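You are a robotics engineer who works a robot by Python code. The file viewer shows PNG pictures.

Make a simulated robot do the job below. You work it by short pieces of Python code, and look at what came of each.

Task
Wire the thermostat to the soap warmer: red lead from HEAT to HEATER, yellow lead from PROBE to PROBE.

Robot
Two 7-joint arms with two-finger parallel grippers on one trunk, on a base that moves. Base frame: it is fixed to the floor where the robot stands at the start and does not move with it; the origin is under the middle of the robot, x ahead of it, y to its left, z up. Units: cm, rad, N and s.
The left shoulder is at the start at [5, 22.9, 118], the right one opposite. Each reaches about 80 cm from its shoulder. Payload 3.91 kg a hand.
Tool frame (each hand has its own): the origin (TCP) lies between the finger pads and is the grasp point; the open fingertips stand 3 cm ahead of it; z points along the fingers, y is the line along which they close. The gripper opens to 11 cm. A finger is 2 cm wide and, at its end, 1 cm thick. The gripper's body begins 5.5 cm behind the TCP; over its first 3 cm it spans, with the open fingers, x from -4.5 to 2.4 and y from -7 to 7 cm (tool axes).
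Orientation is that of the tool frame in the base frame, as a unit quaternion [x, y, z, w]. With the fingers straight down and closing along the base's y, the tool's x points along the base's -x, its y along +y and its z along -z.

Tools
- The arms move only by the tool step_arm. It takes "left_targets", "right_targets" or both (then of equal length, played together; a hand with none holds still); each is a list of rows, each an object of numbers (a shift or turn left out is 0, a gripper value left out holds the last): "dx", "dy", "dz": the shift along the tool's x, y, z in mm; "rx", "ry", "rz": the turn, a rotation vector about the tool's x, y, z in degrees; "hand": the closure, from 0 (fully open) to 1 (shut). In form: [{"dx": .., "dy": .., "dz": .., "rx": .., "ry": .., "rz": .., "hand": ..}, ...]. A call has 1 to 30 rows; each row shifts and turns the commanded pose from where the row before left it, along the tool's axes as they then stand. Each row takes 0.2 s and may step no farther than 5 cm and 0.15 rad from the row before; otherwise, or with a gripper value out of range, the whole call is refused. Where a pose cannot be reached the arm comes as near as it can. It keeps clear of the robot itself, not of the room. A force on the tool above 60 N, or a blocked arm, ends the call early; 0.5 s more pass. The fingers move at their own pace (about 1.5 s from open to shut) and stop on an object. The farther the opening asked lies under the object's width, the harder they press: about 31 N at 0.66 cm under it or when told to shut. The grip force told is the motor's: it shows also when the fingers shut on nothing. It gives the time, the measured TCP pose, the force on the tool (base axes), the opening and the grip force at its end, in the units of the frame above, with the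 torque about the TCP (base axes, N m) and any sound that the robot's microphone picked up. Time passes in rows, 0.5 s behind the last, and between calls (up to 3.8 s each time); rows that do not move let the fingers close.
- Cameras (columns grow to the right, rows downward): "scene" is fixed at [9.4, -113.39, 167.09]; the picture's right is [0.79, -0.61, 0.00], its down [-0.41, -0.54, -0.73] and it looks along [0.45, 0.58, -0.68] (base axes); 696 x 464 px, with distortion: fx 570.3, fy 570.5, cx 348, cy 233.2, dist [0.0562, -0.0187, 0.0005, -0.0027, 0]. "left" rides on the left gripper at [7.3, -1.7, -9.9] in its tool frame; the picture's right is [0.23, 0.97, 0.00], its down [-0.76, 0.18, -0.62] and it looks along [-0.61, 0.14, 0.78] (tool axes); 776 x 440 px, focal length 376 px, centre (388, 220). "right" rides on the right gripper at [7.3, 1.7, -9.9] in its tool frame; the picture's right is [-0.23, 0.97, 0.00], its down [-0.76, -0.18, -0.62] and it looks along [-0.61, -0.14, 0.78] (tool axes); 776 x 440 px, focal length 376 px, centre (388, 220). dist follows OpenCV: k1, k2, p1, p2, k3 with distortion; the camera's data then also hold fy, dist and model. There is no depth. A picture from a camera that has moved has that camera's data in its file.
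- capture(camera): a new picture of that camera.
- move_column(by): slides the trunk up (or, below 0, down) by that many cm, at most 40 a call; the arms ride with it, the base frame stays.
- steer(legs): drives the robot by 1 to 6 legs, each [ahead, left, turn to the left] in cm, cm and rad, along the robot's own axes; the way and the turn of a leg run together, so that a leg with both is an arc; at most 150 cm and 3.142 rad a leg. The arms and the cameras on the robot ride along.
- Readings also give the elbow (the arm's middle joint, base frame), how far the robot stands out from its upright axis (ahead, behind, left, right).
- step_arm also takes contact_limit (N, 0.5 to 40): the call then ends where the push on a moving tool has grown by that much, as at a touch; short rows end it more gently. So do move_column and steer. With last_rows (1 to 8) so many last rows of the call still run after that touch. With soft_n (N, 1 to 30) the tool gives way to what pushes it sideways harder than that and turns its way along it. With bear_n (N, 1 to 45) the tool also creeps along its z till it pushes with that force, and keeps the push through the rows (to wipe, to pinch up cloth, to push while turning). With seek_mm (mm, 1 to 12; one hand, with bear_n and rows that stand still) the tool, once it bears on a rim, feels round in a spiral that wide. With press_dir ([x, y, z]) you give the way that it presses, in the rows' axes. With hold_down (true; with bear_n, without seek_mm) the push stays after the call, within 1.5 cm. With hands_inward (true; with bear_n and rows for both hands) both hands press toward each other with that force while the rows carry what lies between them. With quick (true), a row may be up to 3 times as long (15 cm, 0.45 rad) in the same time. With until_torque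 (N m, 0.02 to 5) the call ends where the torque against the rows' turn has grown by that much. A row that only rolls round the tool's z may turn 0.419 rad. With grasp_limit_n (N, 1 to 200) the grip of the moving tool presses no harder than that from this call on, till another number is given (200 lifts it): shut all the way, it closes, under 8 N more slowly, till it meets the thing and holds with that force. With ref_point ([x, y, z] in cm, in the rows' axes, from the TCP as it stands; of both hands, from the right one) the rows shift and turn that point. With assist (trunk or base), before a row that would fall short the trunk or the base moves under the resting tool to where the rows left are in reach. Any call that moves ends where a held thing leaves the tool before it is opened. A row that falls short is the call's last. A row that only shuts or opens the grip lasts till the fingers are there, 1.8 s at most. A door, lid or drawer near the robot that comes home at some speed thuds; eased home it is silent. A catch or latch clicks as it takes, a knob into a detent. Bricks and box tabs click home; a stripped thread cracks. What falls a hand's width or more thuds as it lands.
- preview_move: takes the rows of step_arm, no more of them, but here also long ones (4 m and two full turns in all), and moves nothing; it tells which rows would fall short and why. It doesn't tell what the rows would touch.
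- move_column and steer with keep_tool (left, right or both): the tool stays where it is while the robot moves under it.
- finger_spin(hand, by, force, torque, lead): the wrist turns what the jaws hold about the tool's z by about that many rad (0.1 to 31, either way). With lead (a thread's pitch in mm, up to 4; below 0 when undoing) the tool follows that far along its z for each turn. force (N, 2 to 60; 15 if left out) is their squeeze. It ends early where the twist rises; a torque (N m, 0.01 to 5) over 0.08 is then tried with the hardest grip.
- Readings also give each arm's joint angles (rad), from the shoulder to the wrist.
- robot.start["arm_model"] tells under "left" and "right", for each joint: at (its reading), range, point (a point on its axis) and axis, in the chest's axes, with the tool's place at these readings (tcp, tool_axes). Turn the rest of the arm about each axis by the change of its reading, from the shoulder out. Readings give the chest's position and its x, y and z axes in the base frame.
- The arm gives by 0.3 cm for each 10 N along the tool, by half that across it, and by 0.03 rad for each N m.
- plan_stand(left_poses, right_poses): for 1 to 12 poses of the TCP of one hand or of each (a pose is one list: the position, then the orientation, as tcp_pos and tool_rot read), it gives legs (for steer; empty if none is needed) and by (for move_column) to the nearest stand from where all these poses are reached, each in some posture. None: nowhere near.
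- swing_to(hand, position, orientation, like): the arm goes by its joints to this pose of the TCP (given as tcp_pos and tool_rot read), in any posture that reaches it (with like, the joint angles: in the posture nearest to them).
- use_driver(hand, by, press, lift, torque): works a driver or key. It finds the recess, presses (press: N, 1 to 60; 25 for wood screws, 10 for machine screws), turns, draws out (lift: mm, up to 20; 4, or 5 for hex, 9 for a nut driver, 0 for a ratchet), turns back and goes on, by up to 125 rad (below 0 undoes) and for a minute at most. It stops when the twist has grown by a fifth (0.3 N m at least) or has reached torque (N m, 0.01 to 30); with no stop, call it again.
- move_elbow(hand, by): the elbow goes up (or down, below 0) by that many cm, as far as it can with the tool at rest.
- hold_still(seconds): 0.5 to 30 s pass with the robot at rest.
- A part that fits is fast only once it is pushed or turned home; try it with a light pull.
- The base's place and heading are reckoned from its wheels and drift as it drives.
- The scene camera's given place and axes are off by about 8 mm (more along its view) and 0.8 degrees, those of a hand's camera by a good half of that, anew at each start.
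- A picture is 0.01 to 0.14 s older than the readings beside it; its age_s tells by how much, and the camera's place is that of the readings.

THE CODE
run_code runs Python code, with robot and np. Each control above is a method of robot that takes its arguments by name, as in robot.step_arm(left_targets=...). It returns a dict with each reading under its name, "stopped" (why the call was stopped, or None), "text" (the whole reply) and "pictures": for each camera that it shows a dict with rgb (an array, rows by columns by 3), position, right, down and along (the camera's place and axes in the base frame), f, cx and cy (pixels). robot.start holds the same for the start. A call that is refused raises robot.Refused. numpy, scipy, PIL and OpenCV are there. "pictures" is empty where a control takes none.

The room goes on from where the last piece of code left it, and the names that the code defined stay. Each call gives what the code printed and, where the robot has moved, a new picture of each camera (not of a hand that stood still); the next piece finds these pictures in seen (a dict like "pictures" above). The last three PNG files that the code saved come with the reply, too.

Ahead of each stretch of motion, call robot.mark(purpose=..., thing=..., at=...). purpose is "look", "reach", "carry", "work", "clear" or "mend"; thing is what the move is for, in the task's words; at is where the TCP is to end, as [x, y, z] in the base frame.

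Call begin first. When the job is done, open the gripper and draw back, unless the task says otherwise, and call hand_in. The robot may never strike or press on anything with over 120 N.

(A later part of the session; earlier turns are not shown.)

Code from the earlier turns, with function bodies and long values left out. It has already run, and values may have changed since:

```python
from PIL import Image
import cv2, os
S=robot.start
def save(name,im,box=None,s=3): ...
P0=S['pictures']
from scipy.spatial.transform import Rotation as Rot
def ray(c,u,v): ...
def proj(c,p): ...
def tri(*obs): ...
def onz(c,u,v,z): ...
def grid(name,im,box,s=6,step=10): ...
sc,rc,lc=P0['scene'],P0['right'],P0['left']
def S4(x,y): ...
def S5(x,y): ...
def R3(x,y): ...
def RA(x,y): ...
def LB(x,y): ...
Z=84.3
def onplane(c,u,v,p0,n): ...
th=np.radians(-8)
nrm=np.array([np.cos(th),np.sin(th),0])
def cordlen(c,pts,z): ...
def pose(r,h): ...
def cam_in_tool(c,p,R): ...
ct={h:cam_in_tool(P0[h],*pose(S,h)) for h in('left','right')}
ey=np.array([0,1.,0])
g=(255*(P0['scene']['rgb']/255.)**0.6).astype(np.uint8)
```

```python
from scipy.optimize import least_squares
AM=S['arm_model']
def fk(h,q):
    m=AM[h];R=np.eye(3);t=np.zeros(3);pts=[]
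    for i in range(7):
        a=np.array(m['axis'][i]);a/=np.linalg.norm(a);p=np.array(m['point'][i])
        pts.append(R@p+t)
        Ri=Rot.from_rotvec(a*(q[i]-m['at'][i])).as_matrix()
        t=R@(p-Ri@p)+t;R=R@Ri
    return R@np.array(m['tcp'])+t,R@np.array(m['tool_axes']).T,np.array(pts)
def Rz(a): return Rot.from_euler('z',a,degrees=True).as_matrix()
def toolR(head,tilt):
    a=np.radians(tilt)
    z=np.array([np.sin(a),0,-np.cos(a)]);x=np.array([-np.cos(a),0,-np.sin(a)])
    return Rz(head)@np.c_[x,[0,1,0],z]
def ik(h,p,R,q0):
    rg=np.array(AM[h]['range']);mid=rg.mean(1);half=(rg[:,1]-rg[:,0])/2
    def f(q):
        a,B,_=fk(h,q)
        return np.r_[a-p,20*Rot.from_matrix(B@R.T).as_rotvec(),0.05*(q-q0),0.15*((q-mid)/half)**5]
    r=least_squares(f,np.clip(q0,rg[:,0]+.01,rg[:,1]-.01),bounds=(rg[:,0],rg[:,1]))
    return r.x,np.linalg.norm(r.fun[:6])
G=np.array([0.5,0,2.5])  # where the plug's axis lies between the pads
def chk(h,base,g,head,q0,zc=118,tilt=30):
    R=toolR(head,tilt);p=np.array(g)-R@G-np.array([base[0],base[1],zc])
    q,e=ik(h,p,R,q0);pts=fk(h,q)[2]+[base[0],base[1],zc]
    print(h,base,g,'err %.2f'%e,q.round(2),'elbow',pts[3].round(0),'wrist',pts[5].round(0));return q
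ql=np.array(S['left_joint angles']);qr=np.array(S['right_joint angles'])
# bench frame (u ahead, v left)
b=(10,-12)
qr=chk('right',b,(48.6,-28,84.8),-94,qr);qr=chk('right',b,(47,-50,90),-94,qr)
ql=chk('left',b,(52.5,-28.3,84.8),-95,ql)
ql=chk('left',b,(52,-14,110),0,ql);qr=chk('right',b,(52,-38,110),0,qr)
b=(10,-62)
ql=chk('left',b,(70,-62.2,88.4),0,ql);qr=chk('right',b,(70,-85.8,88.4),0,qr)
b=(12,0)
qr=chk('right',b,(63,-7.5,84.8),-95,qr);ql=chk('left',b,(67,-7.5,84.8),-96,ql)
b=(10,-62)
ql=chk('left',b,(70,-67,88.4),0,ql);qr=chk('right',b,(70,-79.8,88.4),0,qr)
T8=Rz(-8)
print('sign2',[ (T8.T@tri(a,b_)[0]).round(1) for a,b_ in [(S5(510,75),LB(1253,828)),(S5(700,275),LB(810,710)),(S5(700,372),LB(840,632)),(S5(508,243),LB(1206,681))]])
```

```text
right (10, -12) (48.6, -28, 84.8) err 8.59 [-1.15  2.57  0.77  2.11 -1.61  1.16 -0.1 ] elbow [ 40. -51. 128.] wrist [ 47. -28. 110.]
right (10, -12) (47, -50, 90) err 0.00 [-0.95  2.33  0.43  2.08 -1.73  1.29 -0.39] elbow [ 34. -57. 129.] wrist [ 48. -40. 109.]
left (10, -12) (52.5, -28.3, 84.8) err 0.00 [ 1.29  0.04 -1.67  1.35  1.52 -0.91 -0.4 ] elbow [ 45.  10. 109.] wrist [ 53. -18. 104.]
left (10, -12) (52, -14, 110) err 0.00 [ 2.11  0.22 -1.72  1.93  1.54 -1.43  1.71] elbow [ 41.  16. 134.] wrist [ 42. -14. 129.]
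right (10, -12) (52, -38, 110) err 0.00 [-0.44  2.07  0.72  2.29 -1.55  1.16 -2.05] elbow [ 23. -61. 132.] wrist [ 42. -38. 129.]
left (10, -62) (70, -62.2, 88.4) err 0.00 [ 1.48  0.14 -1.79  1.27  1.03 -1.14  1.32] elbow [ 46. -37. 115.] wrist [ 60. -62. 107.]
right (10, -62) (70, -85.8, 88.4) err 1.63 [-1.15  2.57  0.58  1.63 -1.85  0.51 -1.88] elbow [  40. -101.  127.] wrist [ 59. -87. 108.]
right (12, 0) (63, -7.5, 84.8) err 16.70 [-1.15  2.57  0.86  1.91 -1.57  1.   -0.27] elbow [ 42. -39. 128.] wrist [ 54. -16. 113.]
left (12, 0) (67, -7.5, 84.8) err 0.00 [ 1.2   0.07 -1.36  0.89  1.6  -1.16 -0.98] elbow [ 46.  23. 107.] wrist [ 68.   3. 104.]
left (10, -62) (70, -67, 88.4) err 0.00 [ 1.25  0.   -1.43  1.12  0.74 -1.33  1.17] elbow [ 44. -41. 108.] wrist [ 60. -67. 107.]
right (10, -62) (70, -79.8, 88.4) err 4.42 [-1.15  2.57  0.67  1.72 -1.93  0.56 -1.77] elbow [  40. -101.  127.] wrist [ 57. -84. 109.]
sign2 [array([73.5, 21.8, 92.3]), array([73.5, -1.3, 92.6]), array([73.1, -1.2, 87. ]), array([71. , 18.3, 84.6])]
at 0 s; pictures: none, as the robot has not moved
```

```python
for seed in ([0.6,0.9,0.0,1.9,-1.0,1.4,-0.5],[1.2,0.4,-1.2,1.5,-1.0,1.3,-0.5],[1.2,0.6,-1.2,1.5,-0.5,1.3,-0.5]):
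    qr=np.array(seed);b=(10,-12)
    qr=chk('right',b,(48.6,-24,95),-94,qr)
    qr=chk('right',b,(48.6,-28,84.8),-94,qr);qr=chk('right',b,(47,-50,90),-94,qr)
    qr=chk('right',b,(52,-38,110),0,qr)
    b=(10,-62);qr=chk('right',b,(70,-85.8,88.4),0,qr)
    qr=chk('right',b,(55,-85.8,105),0,qr)
    b=(12,0);qr=chk('right',b,(58,-15,100),-50,qr);qr=chk('right',b,(63,-7.5,84.8),-95,qr)
    qr=chk('right',b,(52,-25,105),0,qr)
    b=(10,-62);qr=chk('right',b,(70,-79.8,88.4),0,qr);print()
```

```text
right (10, -12) (48.6, -24, 95) err 0.00 [ 1.84  0.26 -2.    1.82 -1.41  1.69 -0.03] elbow [ 45. -41. 125.] wrist [ 49. -14. 114.]
right (10, -12) (48.6, -28, 84.8) err 0.00 [ 1.61  0.34 -2.09  1.8  -1.67  1.59 -0.02] elbow [ 45. -44. 118.] wrist [ 49. -18. 104.]
right (10, -12) (47, -50, 90) err 0.00 [ 1.7   1.11 -2.05  2.08 -1.95  1.69 -0.5 ] elbow [ 30. -62. 119.] wrist [ 48. -40. 109.]
right (10, -12) (52, -38, 110) err 0.00 [ 2.05  1.22 -1.68  2.29 -1.68  1.47 -2.07] elbow [ 26. -63. 124.] wrist [ 42. -38. 129.]
right (10, -62) (70, -85.8, 88.4) err 0.00 [ 1.49  0.78 -1.79  1.57 -2.09  0.97 -2.13] elbow [  38. -105.  116.] wrist [ 60. -86. 107.]
right (10, -62) (55, -85.8, 105) err 0.00 [ 1.84  1.12 -1.66  2.24 -1.85  1.4  -1.99] elbow [  30. -112.  122.] wrist [ 45. -86. 124.]
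right (12, 0) (58, -15, 100) err 0.00 [ 1.96  0.45 -1.98  1.94 -1.71  1.59 -0.83] elbow [ 44. -35. 128.] wrist [ 51.  -7. 119.]
right (12, 0) (63, -7.5, 84.8) err 0.00 [ 1.5  -0.03 -1.99  1.01 -1.63  1.65 -0.42] elbow [ 48. -20. 115.] wrist [ 64.   3. 104.]
right (12, 0) (52, -25, 105) err 0.00 [ 1.9   1.25 -1.68  2.41 -1.83  1.43 -1.96] elbow [ 28. -52. 122.] wrist [ 42. -25. 124.]
right (10, -62) (70, -79.8, 88.4) err 0.00 [ 1.48  0.64 -1.78  1.56 -2.13  1.03 -2.01] elbow [  41. -102.  115.] wrist [ 60. -80. 107.]

right (10, -12) (48.6, -24, 95) err 0.00 [ 1.9   0.23 -2.06  1.82 -1.36  1.63 -0.04] elbow [ 44. -40. 127.] wrist [ 49. -14. 114.]
right (10, -12) (48.6, -28, 84.8) err 0.00 [ 1.62  0.34 -2.1   1.8  -1.66  1.58 -0.02] elbow [ 45. -44. 118.] wrist [ 49. -18. 104.]
right (10, -12) (47, -50, 90) err 0.00 [ 1.7   1.11 -2.05  2.08 -1.95  1.69 -0.5 ] elbow [ 30. -62. 119.] wrist [ 48. -40. 109.]
right (10, -12) (52, -38, 110) err 0.00 [ 2.05  1.22 -1.68  2.29 -1.68  1.47 -2.07] elbow [ 26. -63. 124.] wrist [ 42. -38. 129.]
right (10, -62) (70, -85.8, 88.4) err 0.00 [ 1.49  0.78 -1.79  1.57 -2.09  0.97 -2.13] elbow [  38. -105.  116.] wrist [ 60. -86. 107.]
right (10, -62) (55, -85.8, 105) err 0.00 [ 1.84  1.12 -1.66  2.24 -1.85  1.4  -1.99] elbow [  30. -112.  122.] wrist [ 45. -86. 124.]
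right (12, 0) (58, -15, 100) err 0.00 [ 1.96  0.45 -1.98  1.94 -1.71  1.59 -0.83] elbow [ 44. -35. 128.] wrist [ 51.  -7. 119.]
right (12, 0) (63, -7.5, 84.8) err 0.00 [ 1.5  -0.03 -1.99  1.01 -1.63  1.65 -0.42] elbow [ 48. -20. 115.] wrist [ 64.   3. 104.]
right (12, 0) (52, -25, 105) err 0.00 [ 1.9   1.25 -1.68  2.41 -1.83  1.43 -1.96] elbow [ 28. -52. 122.] wrist [ 42. -25. 124.]
right (10, -62) (70, -79.8, 88.4) err 0.00 [ 1.48  0.64 -1.78  1.56 -2.13  1.03 -2.01] elbow [  41. -102.  115.] wrist [ 60. -80. 107.]

right (10, -12) (48.6, -24, 95) err 0.00 [ 1.9   0.23 -2.07  1.82 -1.35  1.62 -0.04] elbow [ 44. -40. 127.] wrist [ 49. -14. 114.]
right (10, -12) (48.6, -28, 84.8) err 0.00 [ 1.62  0.34 -2.1   1.8  -1.66  1.58 -0.02] elbow [ 45. -44. 118.] wrist [ 49. -18. 104.]
right (10, -12) (47, -50, 90) err 0.00 [ 1.71  1.11 -2.05  2.08 -1.95  1.69 -0.5 ] elbow [ 30. -62. 119.] wrist [ 48. -40. 109.]
right (10, -12) (52, -38, 110) err 0.00 [ 2.05  1.22 -1.68  2.29 -1.68  1.47 -2.07] elbow [ 26. -63. 124.] wrist [ 42. -38. 129.]
right (10, -62) (70, -85.8, 88.4) err 0.00 [ 1.49  0.78 -1.79  1.57 -2.09  0.97 -2.13] elbow [  38. -105.  116.] wrist [ 60. -86. 107.]
right (10, -62) (55, -85.8, 105) err 0.00 [ 1.84  1.12 -1.66  2.24 -1.85  1.4  -1.99] elbow [  30. -112.  122.] wrist [ 45. -86. 124.]
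right (12, 0) (58, -15, 100) err 0.00 [ 1.96  0.45 -1.98  1.94 -1.71  1.59 -0.83] elbow [ 44. -35. 128.] wrist [ 51.  -7. 119.]
right (12, 0) (63, -7.5, 84.8) err 0.00 [ 1.5  -0.03 -1.99  1.01 -1.63  1.65 -0.42] elbow [ 48. -20. 115.] wrist [ 64.   3. 104.]
right (12, 0) (52, -25, 105) err 0.00 [ 1.9   1.25 -1.68  2.41 -1.83  1.43 -1.96] elbow [ 28. -52. 122.] wrist [ 42. -25. 124.]
right (10, -62) (70, -79.8, 88.4) err 0.00 [ 1.48  0.64 -1.78  1.56 -2.13  1.03 -2.01] elbow [  41. -102.  115.] wrist [ 60. -80. 107.]
at 0 s; pictures: none, as the robot has not moved
```

```python
from scipy.spatial.transform import Slerp
from scipy.interpolate import CubicSpline, PchipInterpolator
def B(u,v,z): return T8@np.array([u,v,z],float)
def U(p): return (T8.T@np.array(p,float)).round(2)
def gp(g,head,tilt=30,back=0):
    R=toolR(head-8,tilt);return B(*g)-R@(G+[0,0,back]),R
def quat(R): return list(Rot.from_matrix(R).as_quat())
last=S;LOG=[]
def keep(r,tag=''):
    global last
    last=r;LOG.append((tag,r));return r
def show(r):
    print('stopped',r['stopped'],'t',r['time_s'],'base',r['robot x, y, heading'],'chest',r['chest position'])
    for h in('left','right'):
        p,R=pose(r,h);z=R[:,2]
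        print(h,'G',U(p+R@G),'head %.1f tilt %.1f roll %.1f'%(np.degrees(np.arctan2(-R[0,1],R[1,1]))+8,np.degrees(np.arccos(-z[2])),np.degrees(np.arcsin(R[2,1]))),'F',U(r[h+'_ft_force']).round(1),'open',r[h+'_opening'],r[h+'_grip_force'],'q',np.round(r[h+'_joint angles'],2))
def path(h,wps,n,hand=None,start=None,ease=True,ts=None):
    """smooth rows from the present pose through the (p,R) waypoints"""
    P=[start or pose(last,h)]+list(wps)
    d=[max(np.linalg.norm(b[0]-a[0])/5,Rot.from_matrix(a[1].T@b[1]).magnitude()/.15,1e-3) for a,b in zip(P,P[1:])]
    s=np.r_[0,np.cumsum(d)]/sum(d) if ts is None else np.r_[0,ts]
    t=np.linspace(0,1,n+1)
    if ease: t=0.5*t+0.5*(1-np.cos(np.pi*t))/2
    t=np.clip(t,0,1);s[-1]=1
    ps=PchipInterpolator(s,np.array([a[0] for a in P]))(t)
    Rs=Slerp(s,Rot.from_matrix([a[1] for a in P]))(t).as_matrix()
    rows=[]
    for i in range(n):
        dd=Rs[i].T@(ps[i+1]-ps[i])*10;rv=Rot.from_matrix(Rs[i].T@Rs[i+1]).as_rotvec(degrees=True)
        assert np.linalg.norm(dd)<50 and np.linalg.norm(rv)<8.55,(i,dd,rv)
        row=dict(zip(('dx','dy','dz','rx','ry','rz'),map(float,np.r_[dd,rv])))
        if hand is not None: row['hand']=float(hand)
        rows.append(row)
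    return rows
def hv(cm): return 1-cm/11
b=(10,-8)
qpre=chk('right',b,np.array((48.6,-28,84.8))-13*toolR(-94,30)[:,2],-94,np.array([1.84,0.26,-2,1.82,-1.41,1.69,-0.03]))
q0=np.array(S['right_joint angles'])
for t in np.linspace(0,1,9):
    p,R,pts=fk('right',q0+(qpre-q0)*t);o=np.array([10,-8,118]);print((p+o).round(0),'elbow',(pts[3]+o).round(0),'wrist',(pts[5]+o).round(0))
robot.mark(purpose='reach',thing='red lead',at=list(B(39.8,-45.6,117)))
r=keep(robot.steer(legs=[[9.3,-8.8,-0.136]]),'stand1');print(r['text'])
```

```text
right (10, -8) [ 49.05341708 -21.51583367  96.05833025] err 0.00 [ 1.94  0.27 -2.09  1.84 -1.34  1.62 -0.08] elbow [ 44. -38. 128.] wrist [ 50. -11. 115.]
[ 40. -46. 117.] elbow [ 17. -61. 124.] wrist [ 40. -46. 136.]
[ 41. -46. 112.] elbow [ 17. -62. 118.] wrist [ 41. -50. 131.]
[ 43. -43. 108.] elbow [ 20. -61. 113.] wrist [ 44. -50. 126.]
[ 45. -37. 105.] elbow [ 24. -59. 110.] wrist [ 48. -45. 122.]
[ 46. -30. 103.] elbow [ 30. -56. 109.] wrist [ 51. -38. 119.]
[ 46. -23. 102.] elbow [ 36. -52. 111.] wrist [ 53. -29. 119.]
[ 46. -18. 100.] elbow [ 41. -48. 115.] wrist [ 52. -20. 118.]
[ 46. -18.  99.] elbow [ 44. -43. 121.] wrist [ 50. -14. 117.]
[ 49. -21.  98.] elbow [ 44. -38. 128.] wrist [ 50. -11. 115.]
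time_s: 1.7
left_tcp_pos: [49.7, -16.44, 123.17]
left_tool_rot: [0.068, 0.998, 0.0, 0.0]
left_ft_force: [-0.8, 1.0, 0.6]
left_wrist_torque: [0.01, 0.01, -0.01]
left_opening: 10.99
left_grip_force: 0.2
left_joint angles: [2.152, 0.157, -1.567, 1.349, 2.117, -1.778, 1.251]
left_elbow: [42.94, 12.19, 134.83]
right_tcp_pos: [33.1, -50.75, 117.04]
right_tool_rot: [0.069, 0.998, 0.0, 0.0]
right_ft_force: [-0.2, 0.3, -1.1]
right_wrist_torque: [0.04, 0.0, 0.02]
right_opening: 10.97
right_grip_force: 0.0
right_joint angles: [-0.052, 1.737, 0.607, 2.094, -1.126, 1.95, -2.477]
right_elbow: [8.71, -63.14, 124.17]
trunk travel left (down, up): [-40.0, 10.3]
robot x, y, heading: [8.83, -9.57, -0.135]
stands out: [46.2, 29.5, 31.5, 60.0]
chest position: [8.75, -9.37, 117.95]
chest axes: [[0.9907, -0.1362, -0.0002], [0.1362, 0.9907, 0.0004], [0.0002, -0.0005, 1.0]]
at 2 s; pictures: scene, right, left
```

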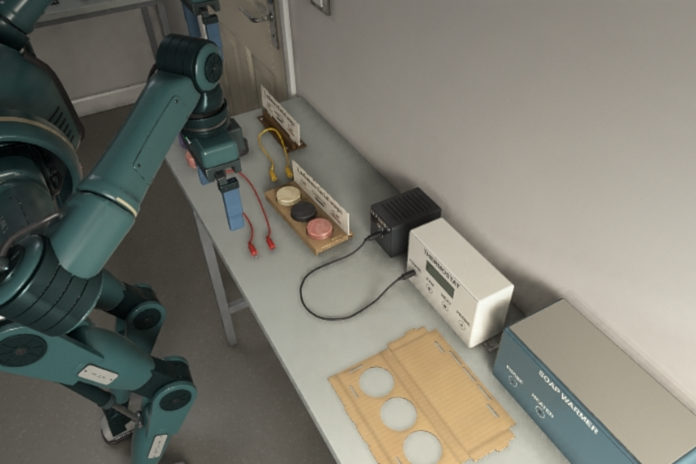

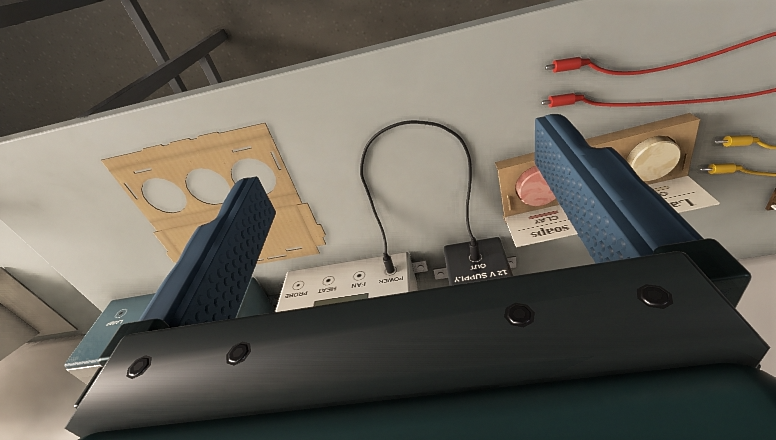

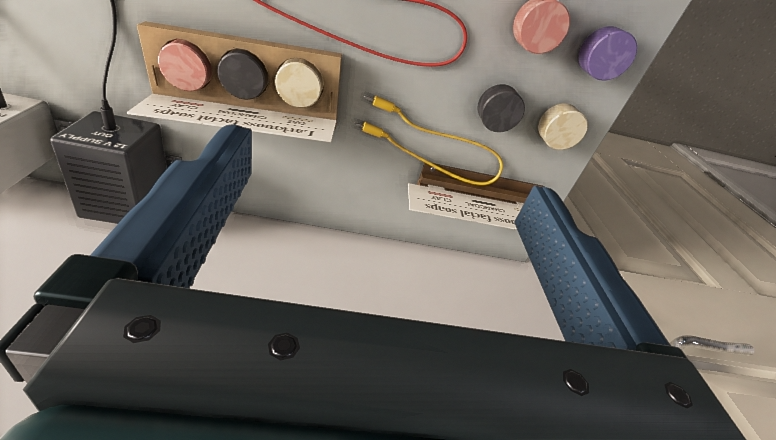

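```python
pl=gp((56,8,103),-94)
rows=path('left',[pl],14,hand=hv(3.2))
pv=robot.preview_move(left_targets=rows);print(pv['text'])
robot.mark(purpose='reach',thing='red lead',at=list(pl[0]))
r=keep(robot.step_arm(left_targets=rows),'Lwait');show(r)
if r['stopped'] is None and np.linalg.norm(pose(r,'left')[0]-pl[0])<1:
    pr=gp((48.6,-28,84.8),-94,back=13)
    robot.mark(purpose='reach',thing='red lead',at=list(pr[0]))
    r=keep(robot.swing_to(hand='right',position=list(pr[0]),orientation=quat(pr[1]),like=[float(x) for x in qpre]),'Rpre');show(r)
```

```text
Traceback (most recent call last):
  File "code8", line 3, in <module>
    rows=path('left',[pl],14,hand=hv(3.2))
  File "code7", line 31, in path
    assert np.linalg.norm(dd)<50 and np.linalg.norm(rv)<8.55,(i,dd,rv)
           ^^^^^^^^^^^^^^^^^^^^^^^^^^^^^^^^^^^^^^^^^^^^^^^^^
AssertionError: (5, array([ 6.62848277, 17.45342458, 13.19231878]), array([ 2.17898728, -2.02469084,  8.13209124]))
at 2 s; pictures: none, as the robot has not moved
```

```python
rows=path('left',[pl],17,hand=hv(3.2))
pv=robot.preview_move(left_targets=rows);print(pv['text'])
robot.mark(purpose='reach',thing='red lead',at=list(pl[0]))
r=keep(robot.step_arm(left_targets=rows),'Lwait');show(r)
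if r['stopped'] is None and np.linalg.norm(pose(r,'left')[0]-pl[0])<1:
    pr=gp((48.6,-28,84.8),-94,back=13)
    robot.mark(purpose='reach',thing='red lead',at=list(pr[0]))
    r=keep(robot.swing_to(hand='right',position=list(pr[0]),orientation=quat(pr[1]),like=[float(x) for x in qpre]),'Rpre');show(r)
```

```text
every row is in reach
stopped None t 5.6 base [8.86, -9.6, -0.135] chest [8.72, -9.34, 117.91]
left G [ 56.2    7.94 103.  ] head -93.7 tilt 30.3 roll 0.2 F [-0.1  0.7 -0.4] open 3.24 0.1 q [ 1.53  0.93 -1.39  1.75  1.96 -1.36 -0.84]
right G [ 39.35 -45.65 114.57] head 0.1 tilt 0.0 roll 0.0 F [-0.2  0.1  0.7] open 10.97 0.0 q [-0.05  1.74  0.61  2.09 -1.12  1.95 -2.48]
stopped None t 10.7 base [8.86, -9.6, -0.135] chest [8.81, -9.33, 118.14]
left G [ 56.18   7.92 103.05] head -93.7 tilt 30.2 roll 0.1 F [-0.1 -0.7  0.4] open 3.24 0.1 q [ 1.54  0.93 -1.41  1.75  1.96 -1.35 -0.84]
right G [ 48.92 -21.52  95.95] head -94.2 tilt 29.8 roll -0.0 F [ 0.3 -0.1  0. ] open 10.97 0.1 q [ 1.94  0.28 -2.09  1.84 -1.35  1.62 -0.08]
at 11 s; pictures: scene, right, left
```

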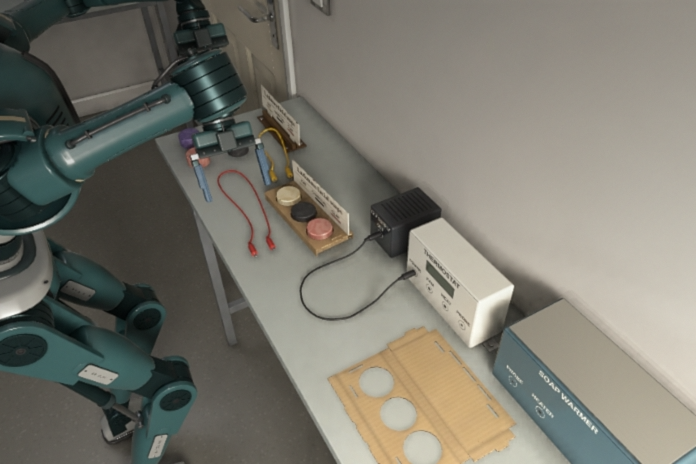

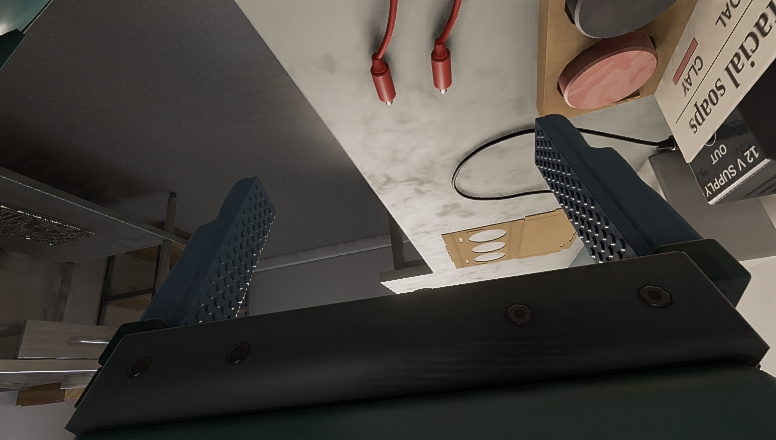

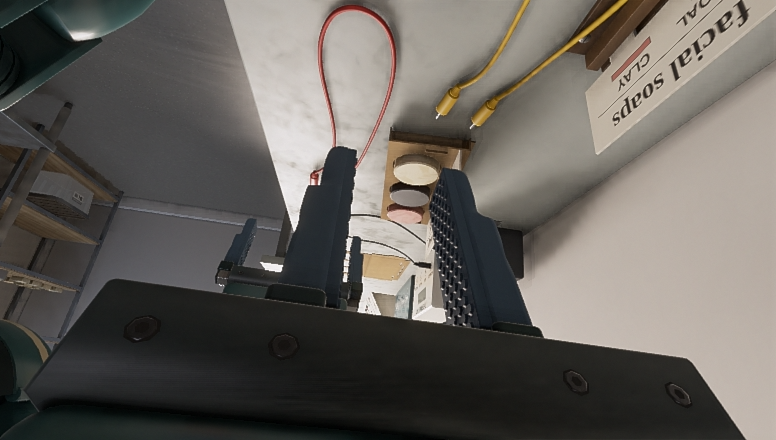

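```python
P1=LOG[0][1]['pictures'];P2={k:dict(v) for k,v in seen.items()}
print(P2.keys(), [ (t,list(r['pictures'].keys())) for t,r in LOG])
g=(255*(P2['right']['rgb'][::-1,::-1]/255.)**0.6).astype(np.uint8)
save('a.png',g,None,2)
grid('b.png',P2['right']['rgb'],(350,20,480,120),10)
grid('c.png',P1['right']['rgb'],(530,40,776,190),6)
c=P2['right']
print('ext',[U(onz(c,u,v,84.2)) for u,v in [(381,283),(432,272),(395,295),(238,0),(420,255)]])
print('floor',[U(onz(c,u,v,0)) for u,v in [(172,192),(398,268),(260,268),(390,243)]], 'behind',[U(onz(c,u,v,20)) for u,v in [(0,168),(170,235)]])
c=P1['right'];print([U(onz(c,u,v,20)) for u,v in [(0,2),(130,0),(185,90)]],[U(onz(c,u,v,84)) for u,v in [(0,2),(130,0),(0,142)]])
```

```text
dict_keys(['scene', 'right', 'left']) [('stand1', []), ('Lwait', []), ('Rpre', [])]
Traceback (most recent call last):
  File "code10", line 7, in <module>
    grid('c.png',P1['right']['rgb'],(530,40,776,190),6)
                 ~~^^^^^^^^^
KeyError: 'right'
at 11 s; pictures: a.png, b.png
```

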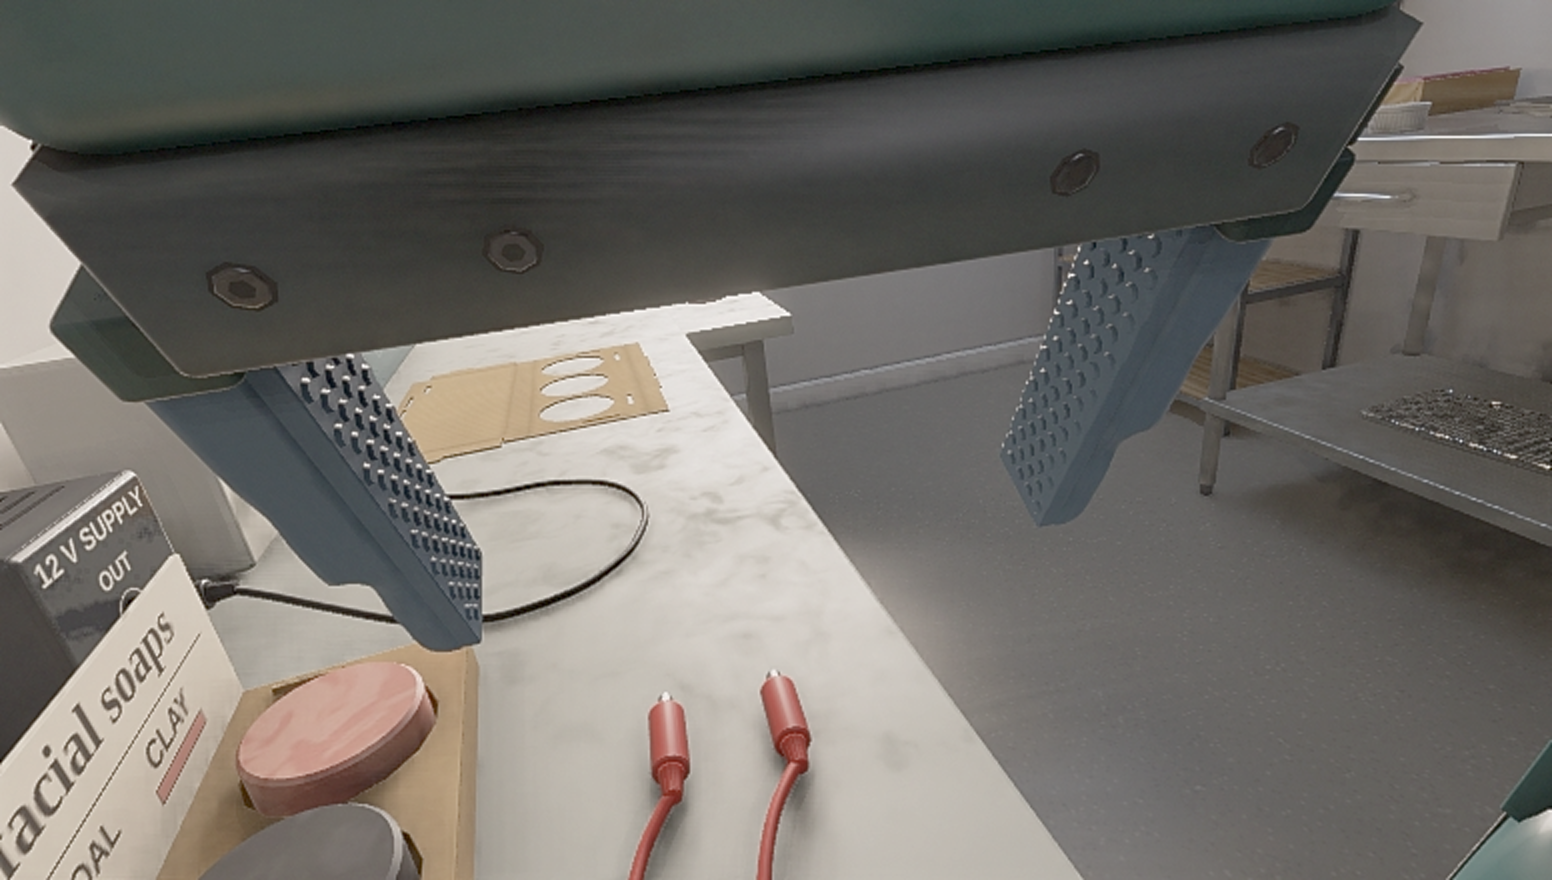

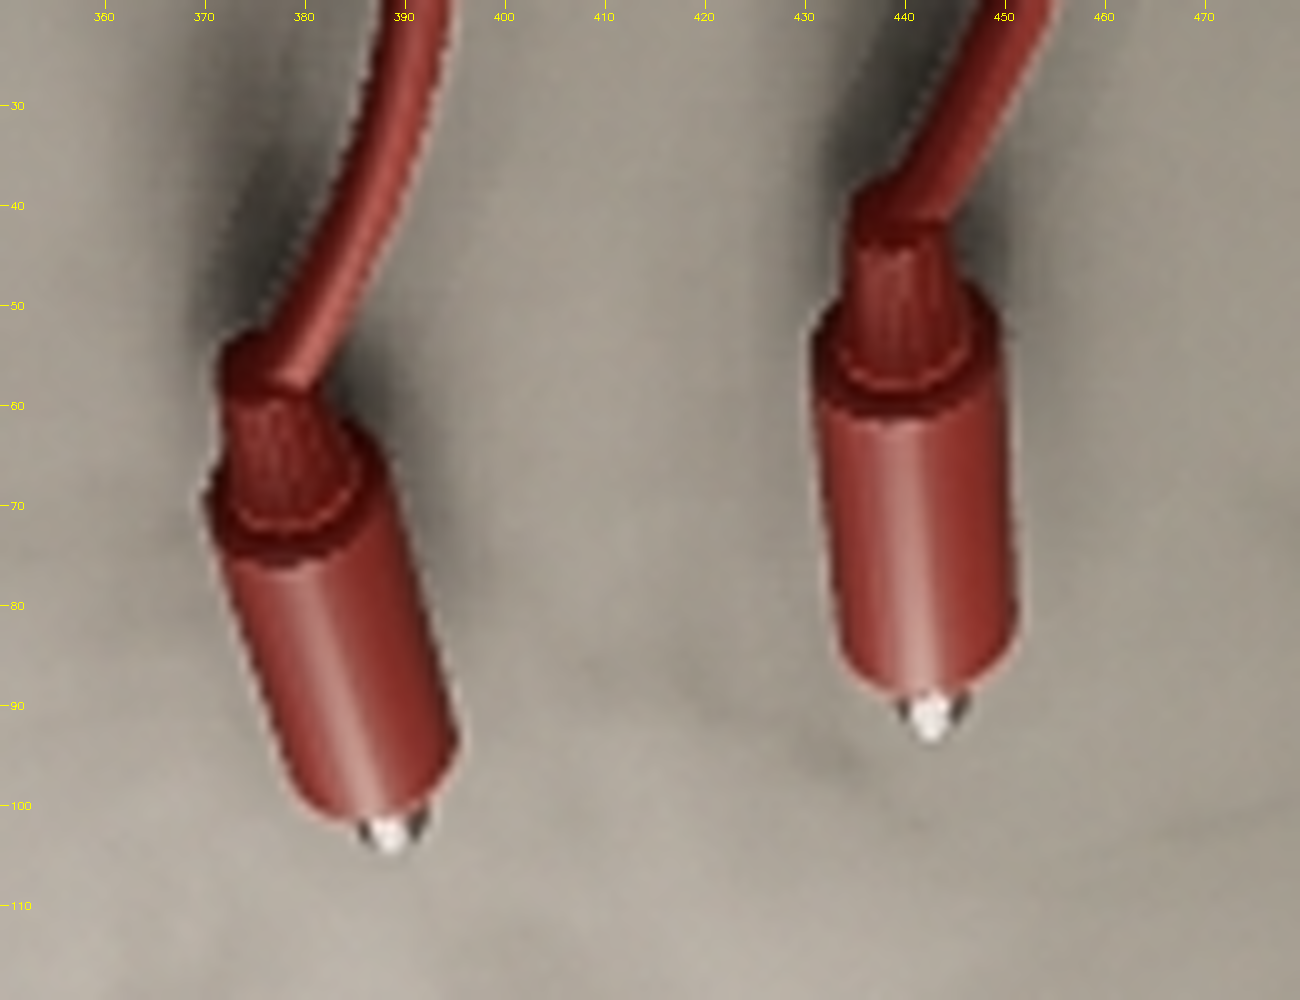

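```python
print(os.listdir('.'))
PICS=[('start',S,P0),('pre1',last,P2)]
c=P2['right']
print('ext',[U(onz(c,u,v,84.2)) for u,v in [(381,283),(432,272),(395,295),(238,0),(420,255)]])
print('floor',[U(onz(c,u,v,0)) for u,v in [(172,192),(260,268),(390,243)]], 'behind',[U(onz(c,u,v,20)) for u,v in [(0,168),(170,235)]])
print('A rear',tri((c,379,68),RA(206,195)),'A front',tri((c,387,95),RA(119,196)))
print('B rear',tri((c,440,54),RA(194,307)),'B front',tri((c,442.4,82),RA(111,307)))
```

```text
['now.json', '.link', '.new', 'a.png', '.mark', 'c.png', '.shown', 'printed.txt', 'pics', 'b.png']
ext [array([ 29.58, -91.2 ,  84.2 ]), array([ 41.72, -89.33,  84.2 ]), array([  28.63, -107.58,   84.2 ]), array([ 42.32, -21.56,  84.2 ]), array([ 41.87, -74.92,  84.2 ])]
floor [array([ -98.81, -156.27,    0.  ]), array([-142.47, -306.21,    0.  ]), array([ -17.66, -308.23,    0.  ])] behind [array([-105.31,  -87.54,   20.  ]), array([-106.84, -166.08,   20.  ])]
A rear (array([ 43.98, -33.38,  86.1 ]), [0.2, 0.2]) A front (array([ 43.43, -35.89,  86.07]), [0.19, 0.19])
B rear (array([ 47.65, -34.2 ,  86.15]), [0.18, 0.18]) B front (array([ 47.12, -36.71,  86.04]), [0.16, 0.16])
at 11 s; pictures: none, as the robot has not moved
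```

```python
print(sorted(os.listdir('pics')))
for f in sorted(os.listdir('pics'))[:12]:
    if f.endswith('.png'): print(f,Image.open('pics/'+f).info)
```

```text
['000_left.json', '000_left.png', '000_right.json', '000_right.png', '000_scene.json', '000_scene.png', '001_left.json', '001_left.png', '001_right.json', '001_right.png', '001_scene.json', '001_scene.png', '003_left.json', '003_left.png', '003_right.json', '003_right.png', '003_scene.json', '003_scene.png', '007_left.json', '007_left.png', '007_right.json', '007_right.png', '007_scene.json', '007_scene.png']
000_left.png {}
000_right.png {}
000_scene.png {}
001_left.png {}
001_right.png {}
001_scene.png {}
at 11 s; pictures: none, as the robot has not moved
```

```python
import json
def loadpic(n):
    d=json.load(open('pics/%s.json'%n))
    for k in('position','right','down','along'): d[k]=np.array(d[k],float)
    d['rgb']=np.array(Image.open('pics/%s.png'%n).convert('RGB'));return d
print(open('pics/003_right.json').read())
P1={k:loadpic('003_'+k) for k in('left','right','scene')}
PICS.insert(1,('stand1',LOG[0][1],P1))
grid('a.png',P1['right']['rgb'],(490,40,776,250),5)
grid('b.png',P1['left']['rgb'],(120,10,540,230),3,20)
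grid('c.png',P2['left']['rgb'],(360,0,660,240),5)
```

```text
{"position": [26.14, -48.03, 126.83], "right": [0.3573, 0.934, -0.002], "down": [0.731, -0.2783, 0.623], "along": [0.5813, -0.2241, -0.7822], "f": 375.7, "cx": 388.0, "cy": 220.0, "age_s": 0.043}
at 11 s; pictures: a.png, b.png, c.png
```

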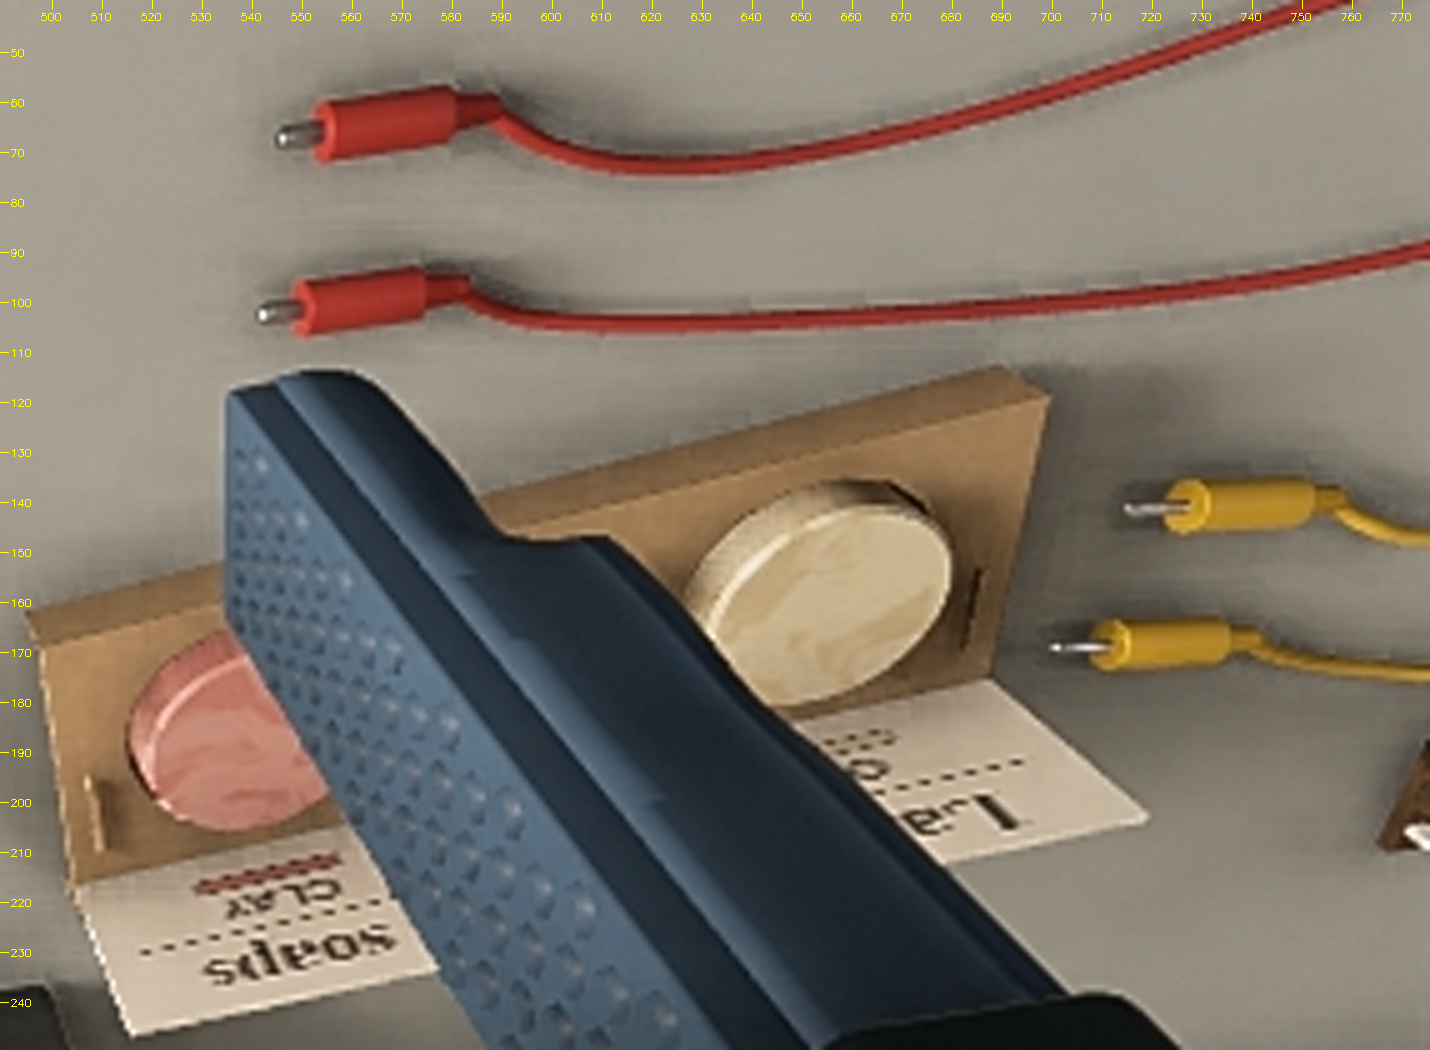

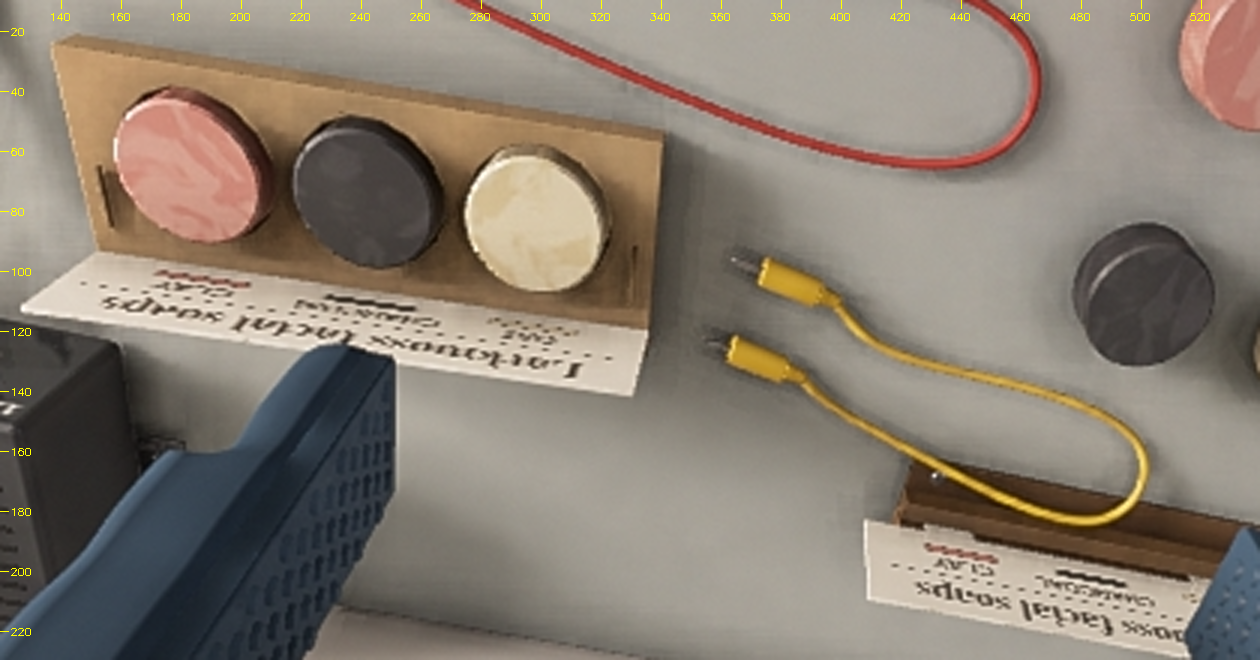

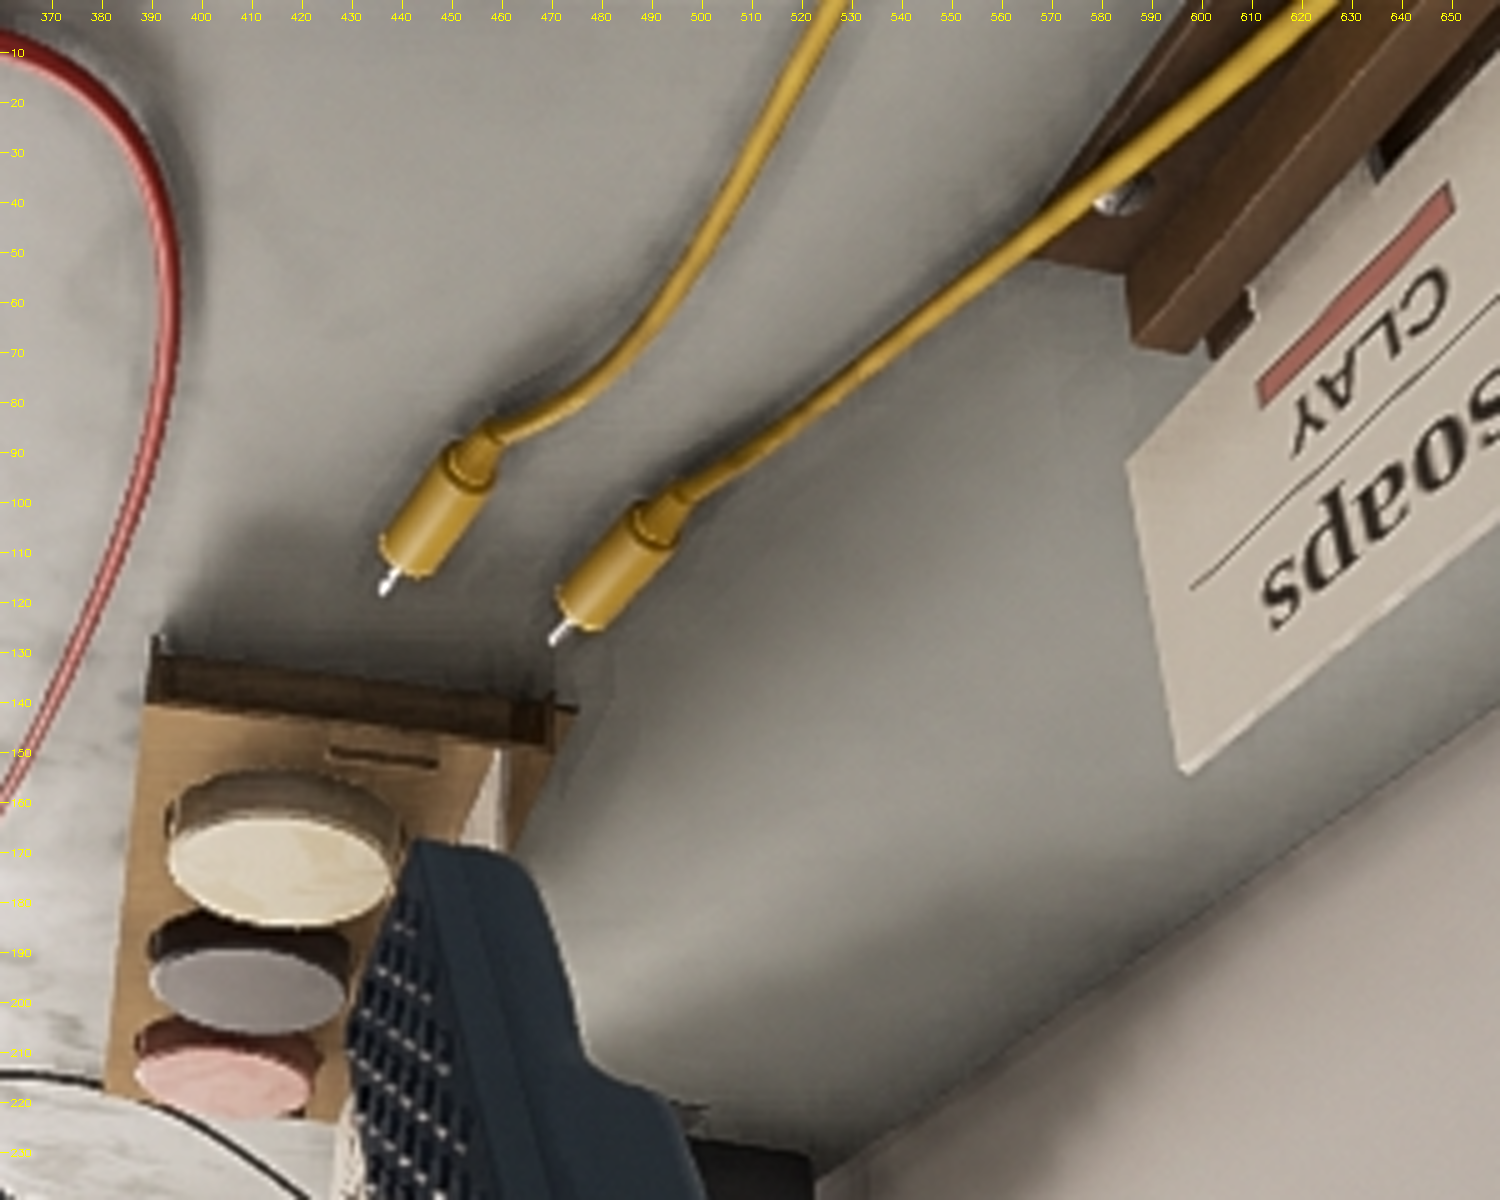

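```python
def tile(name,items,s=8,step=10,gam=1.0,cols=None):
    ims=[]
    for im,box in items:
        im=(255*(im/255.)**gam).astype(np.uint8)
        grid('_t.png',im,box,s,step);ims.append(np.array(Image.open('_t.png')))
    os.remove('_t.png')
    cols=cols or len(ims);H=max(i.shape[0] for i in ims);W=max(i.shape[1] for i in ims)
    out=np.zeros((H*((len(ims)+cols-1)//cols),W*cols,3),np.uint8)
    for k,i in enumerate(ims): out[k//cols*H:k//cols*H+i.shape[0],k%cols*W:k%cols*W+i.shape[1]]=i
    Image.fromarray(out).save(name)
tile('a.png',[(P1['right']['rgb'],(230,165,290,235)),(P0['right']['rgb'],(515,105,575,175)),(P2['left']['rgb'],(315,135,375,205)),(P0['left']['rgb'],(215,115,275,185)),(P0['left']['rgb'],(500,170,560,240)),(P2['left']['rgb'],(415,155,475,225))],8,gam=.7,cols=3)
grid('b.png',P1['right']['rgb'],(270,225,530,320),6)
grid('c.png',P2['right']['rgb'],(520,0,776,215),5)
```

```text
at 11 s; pictures: a.png, b.png, c.png
```

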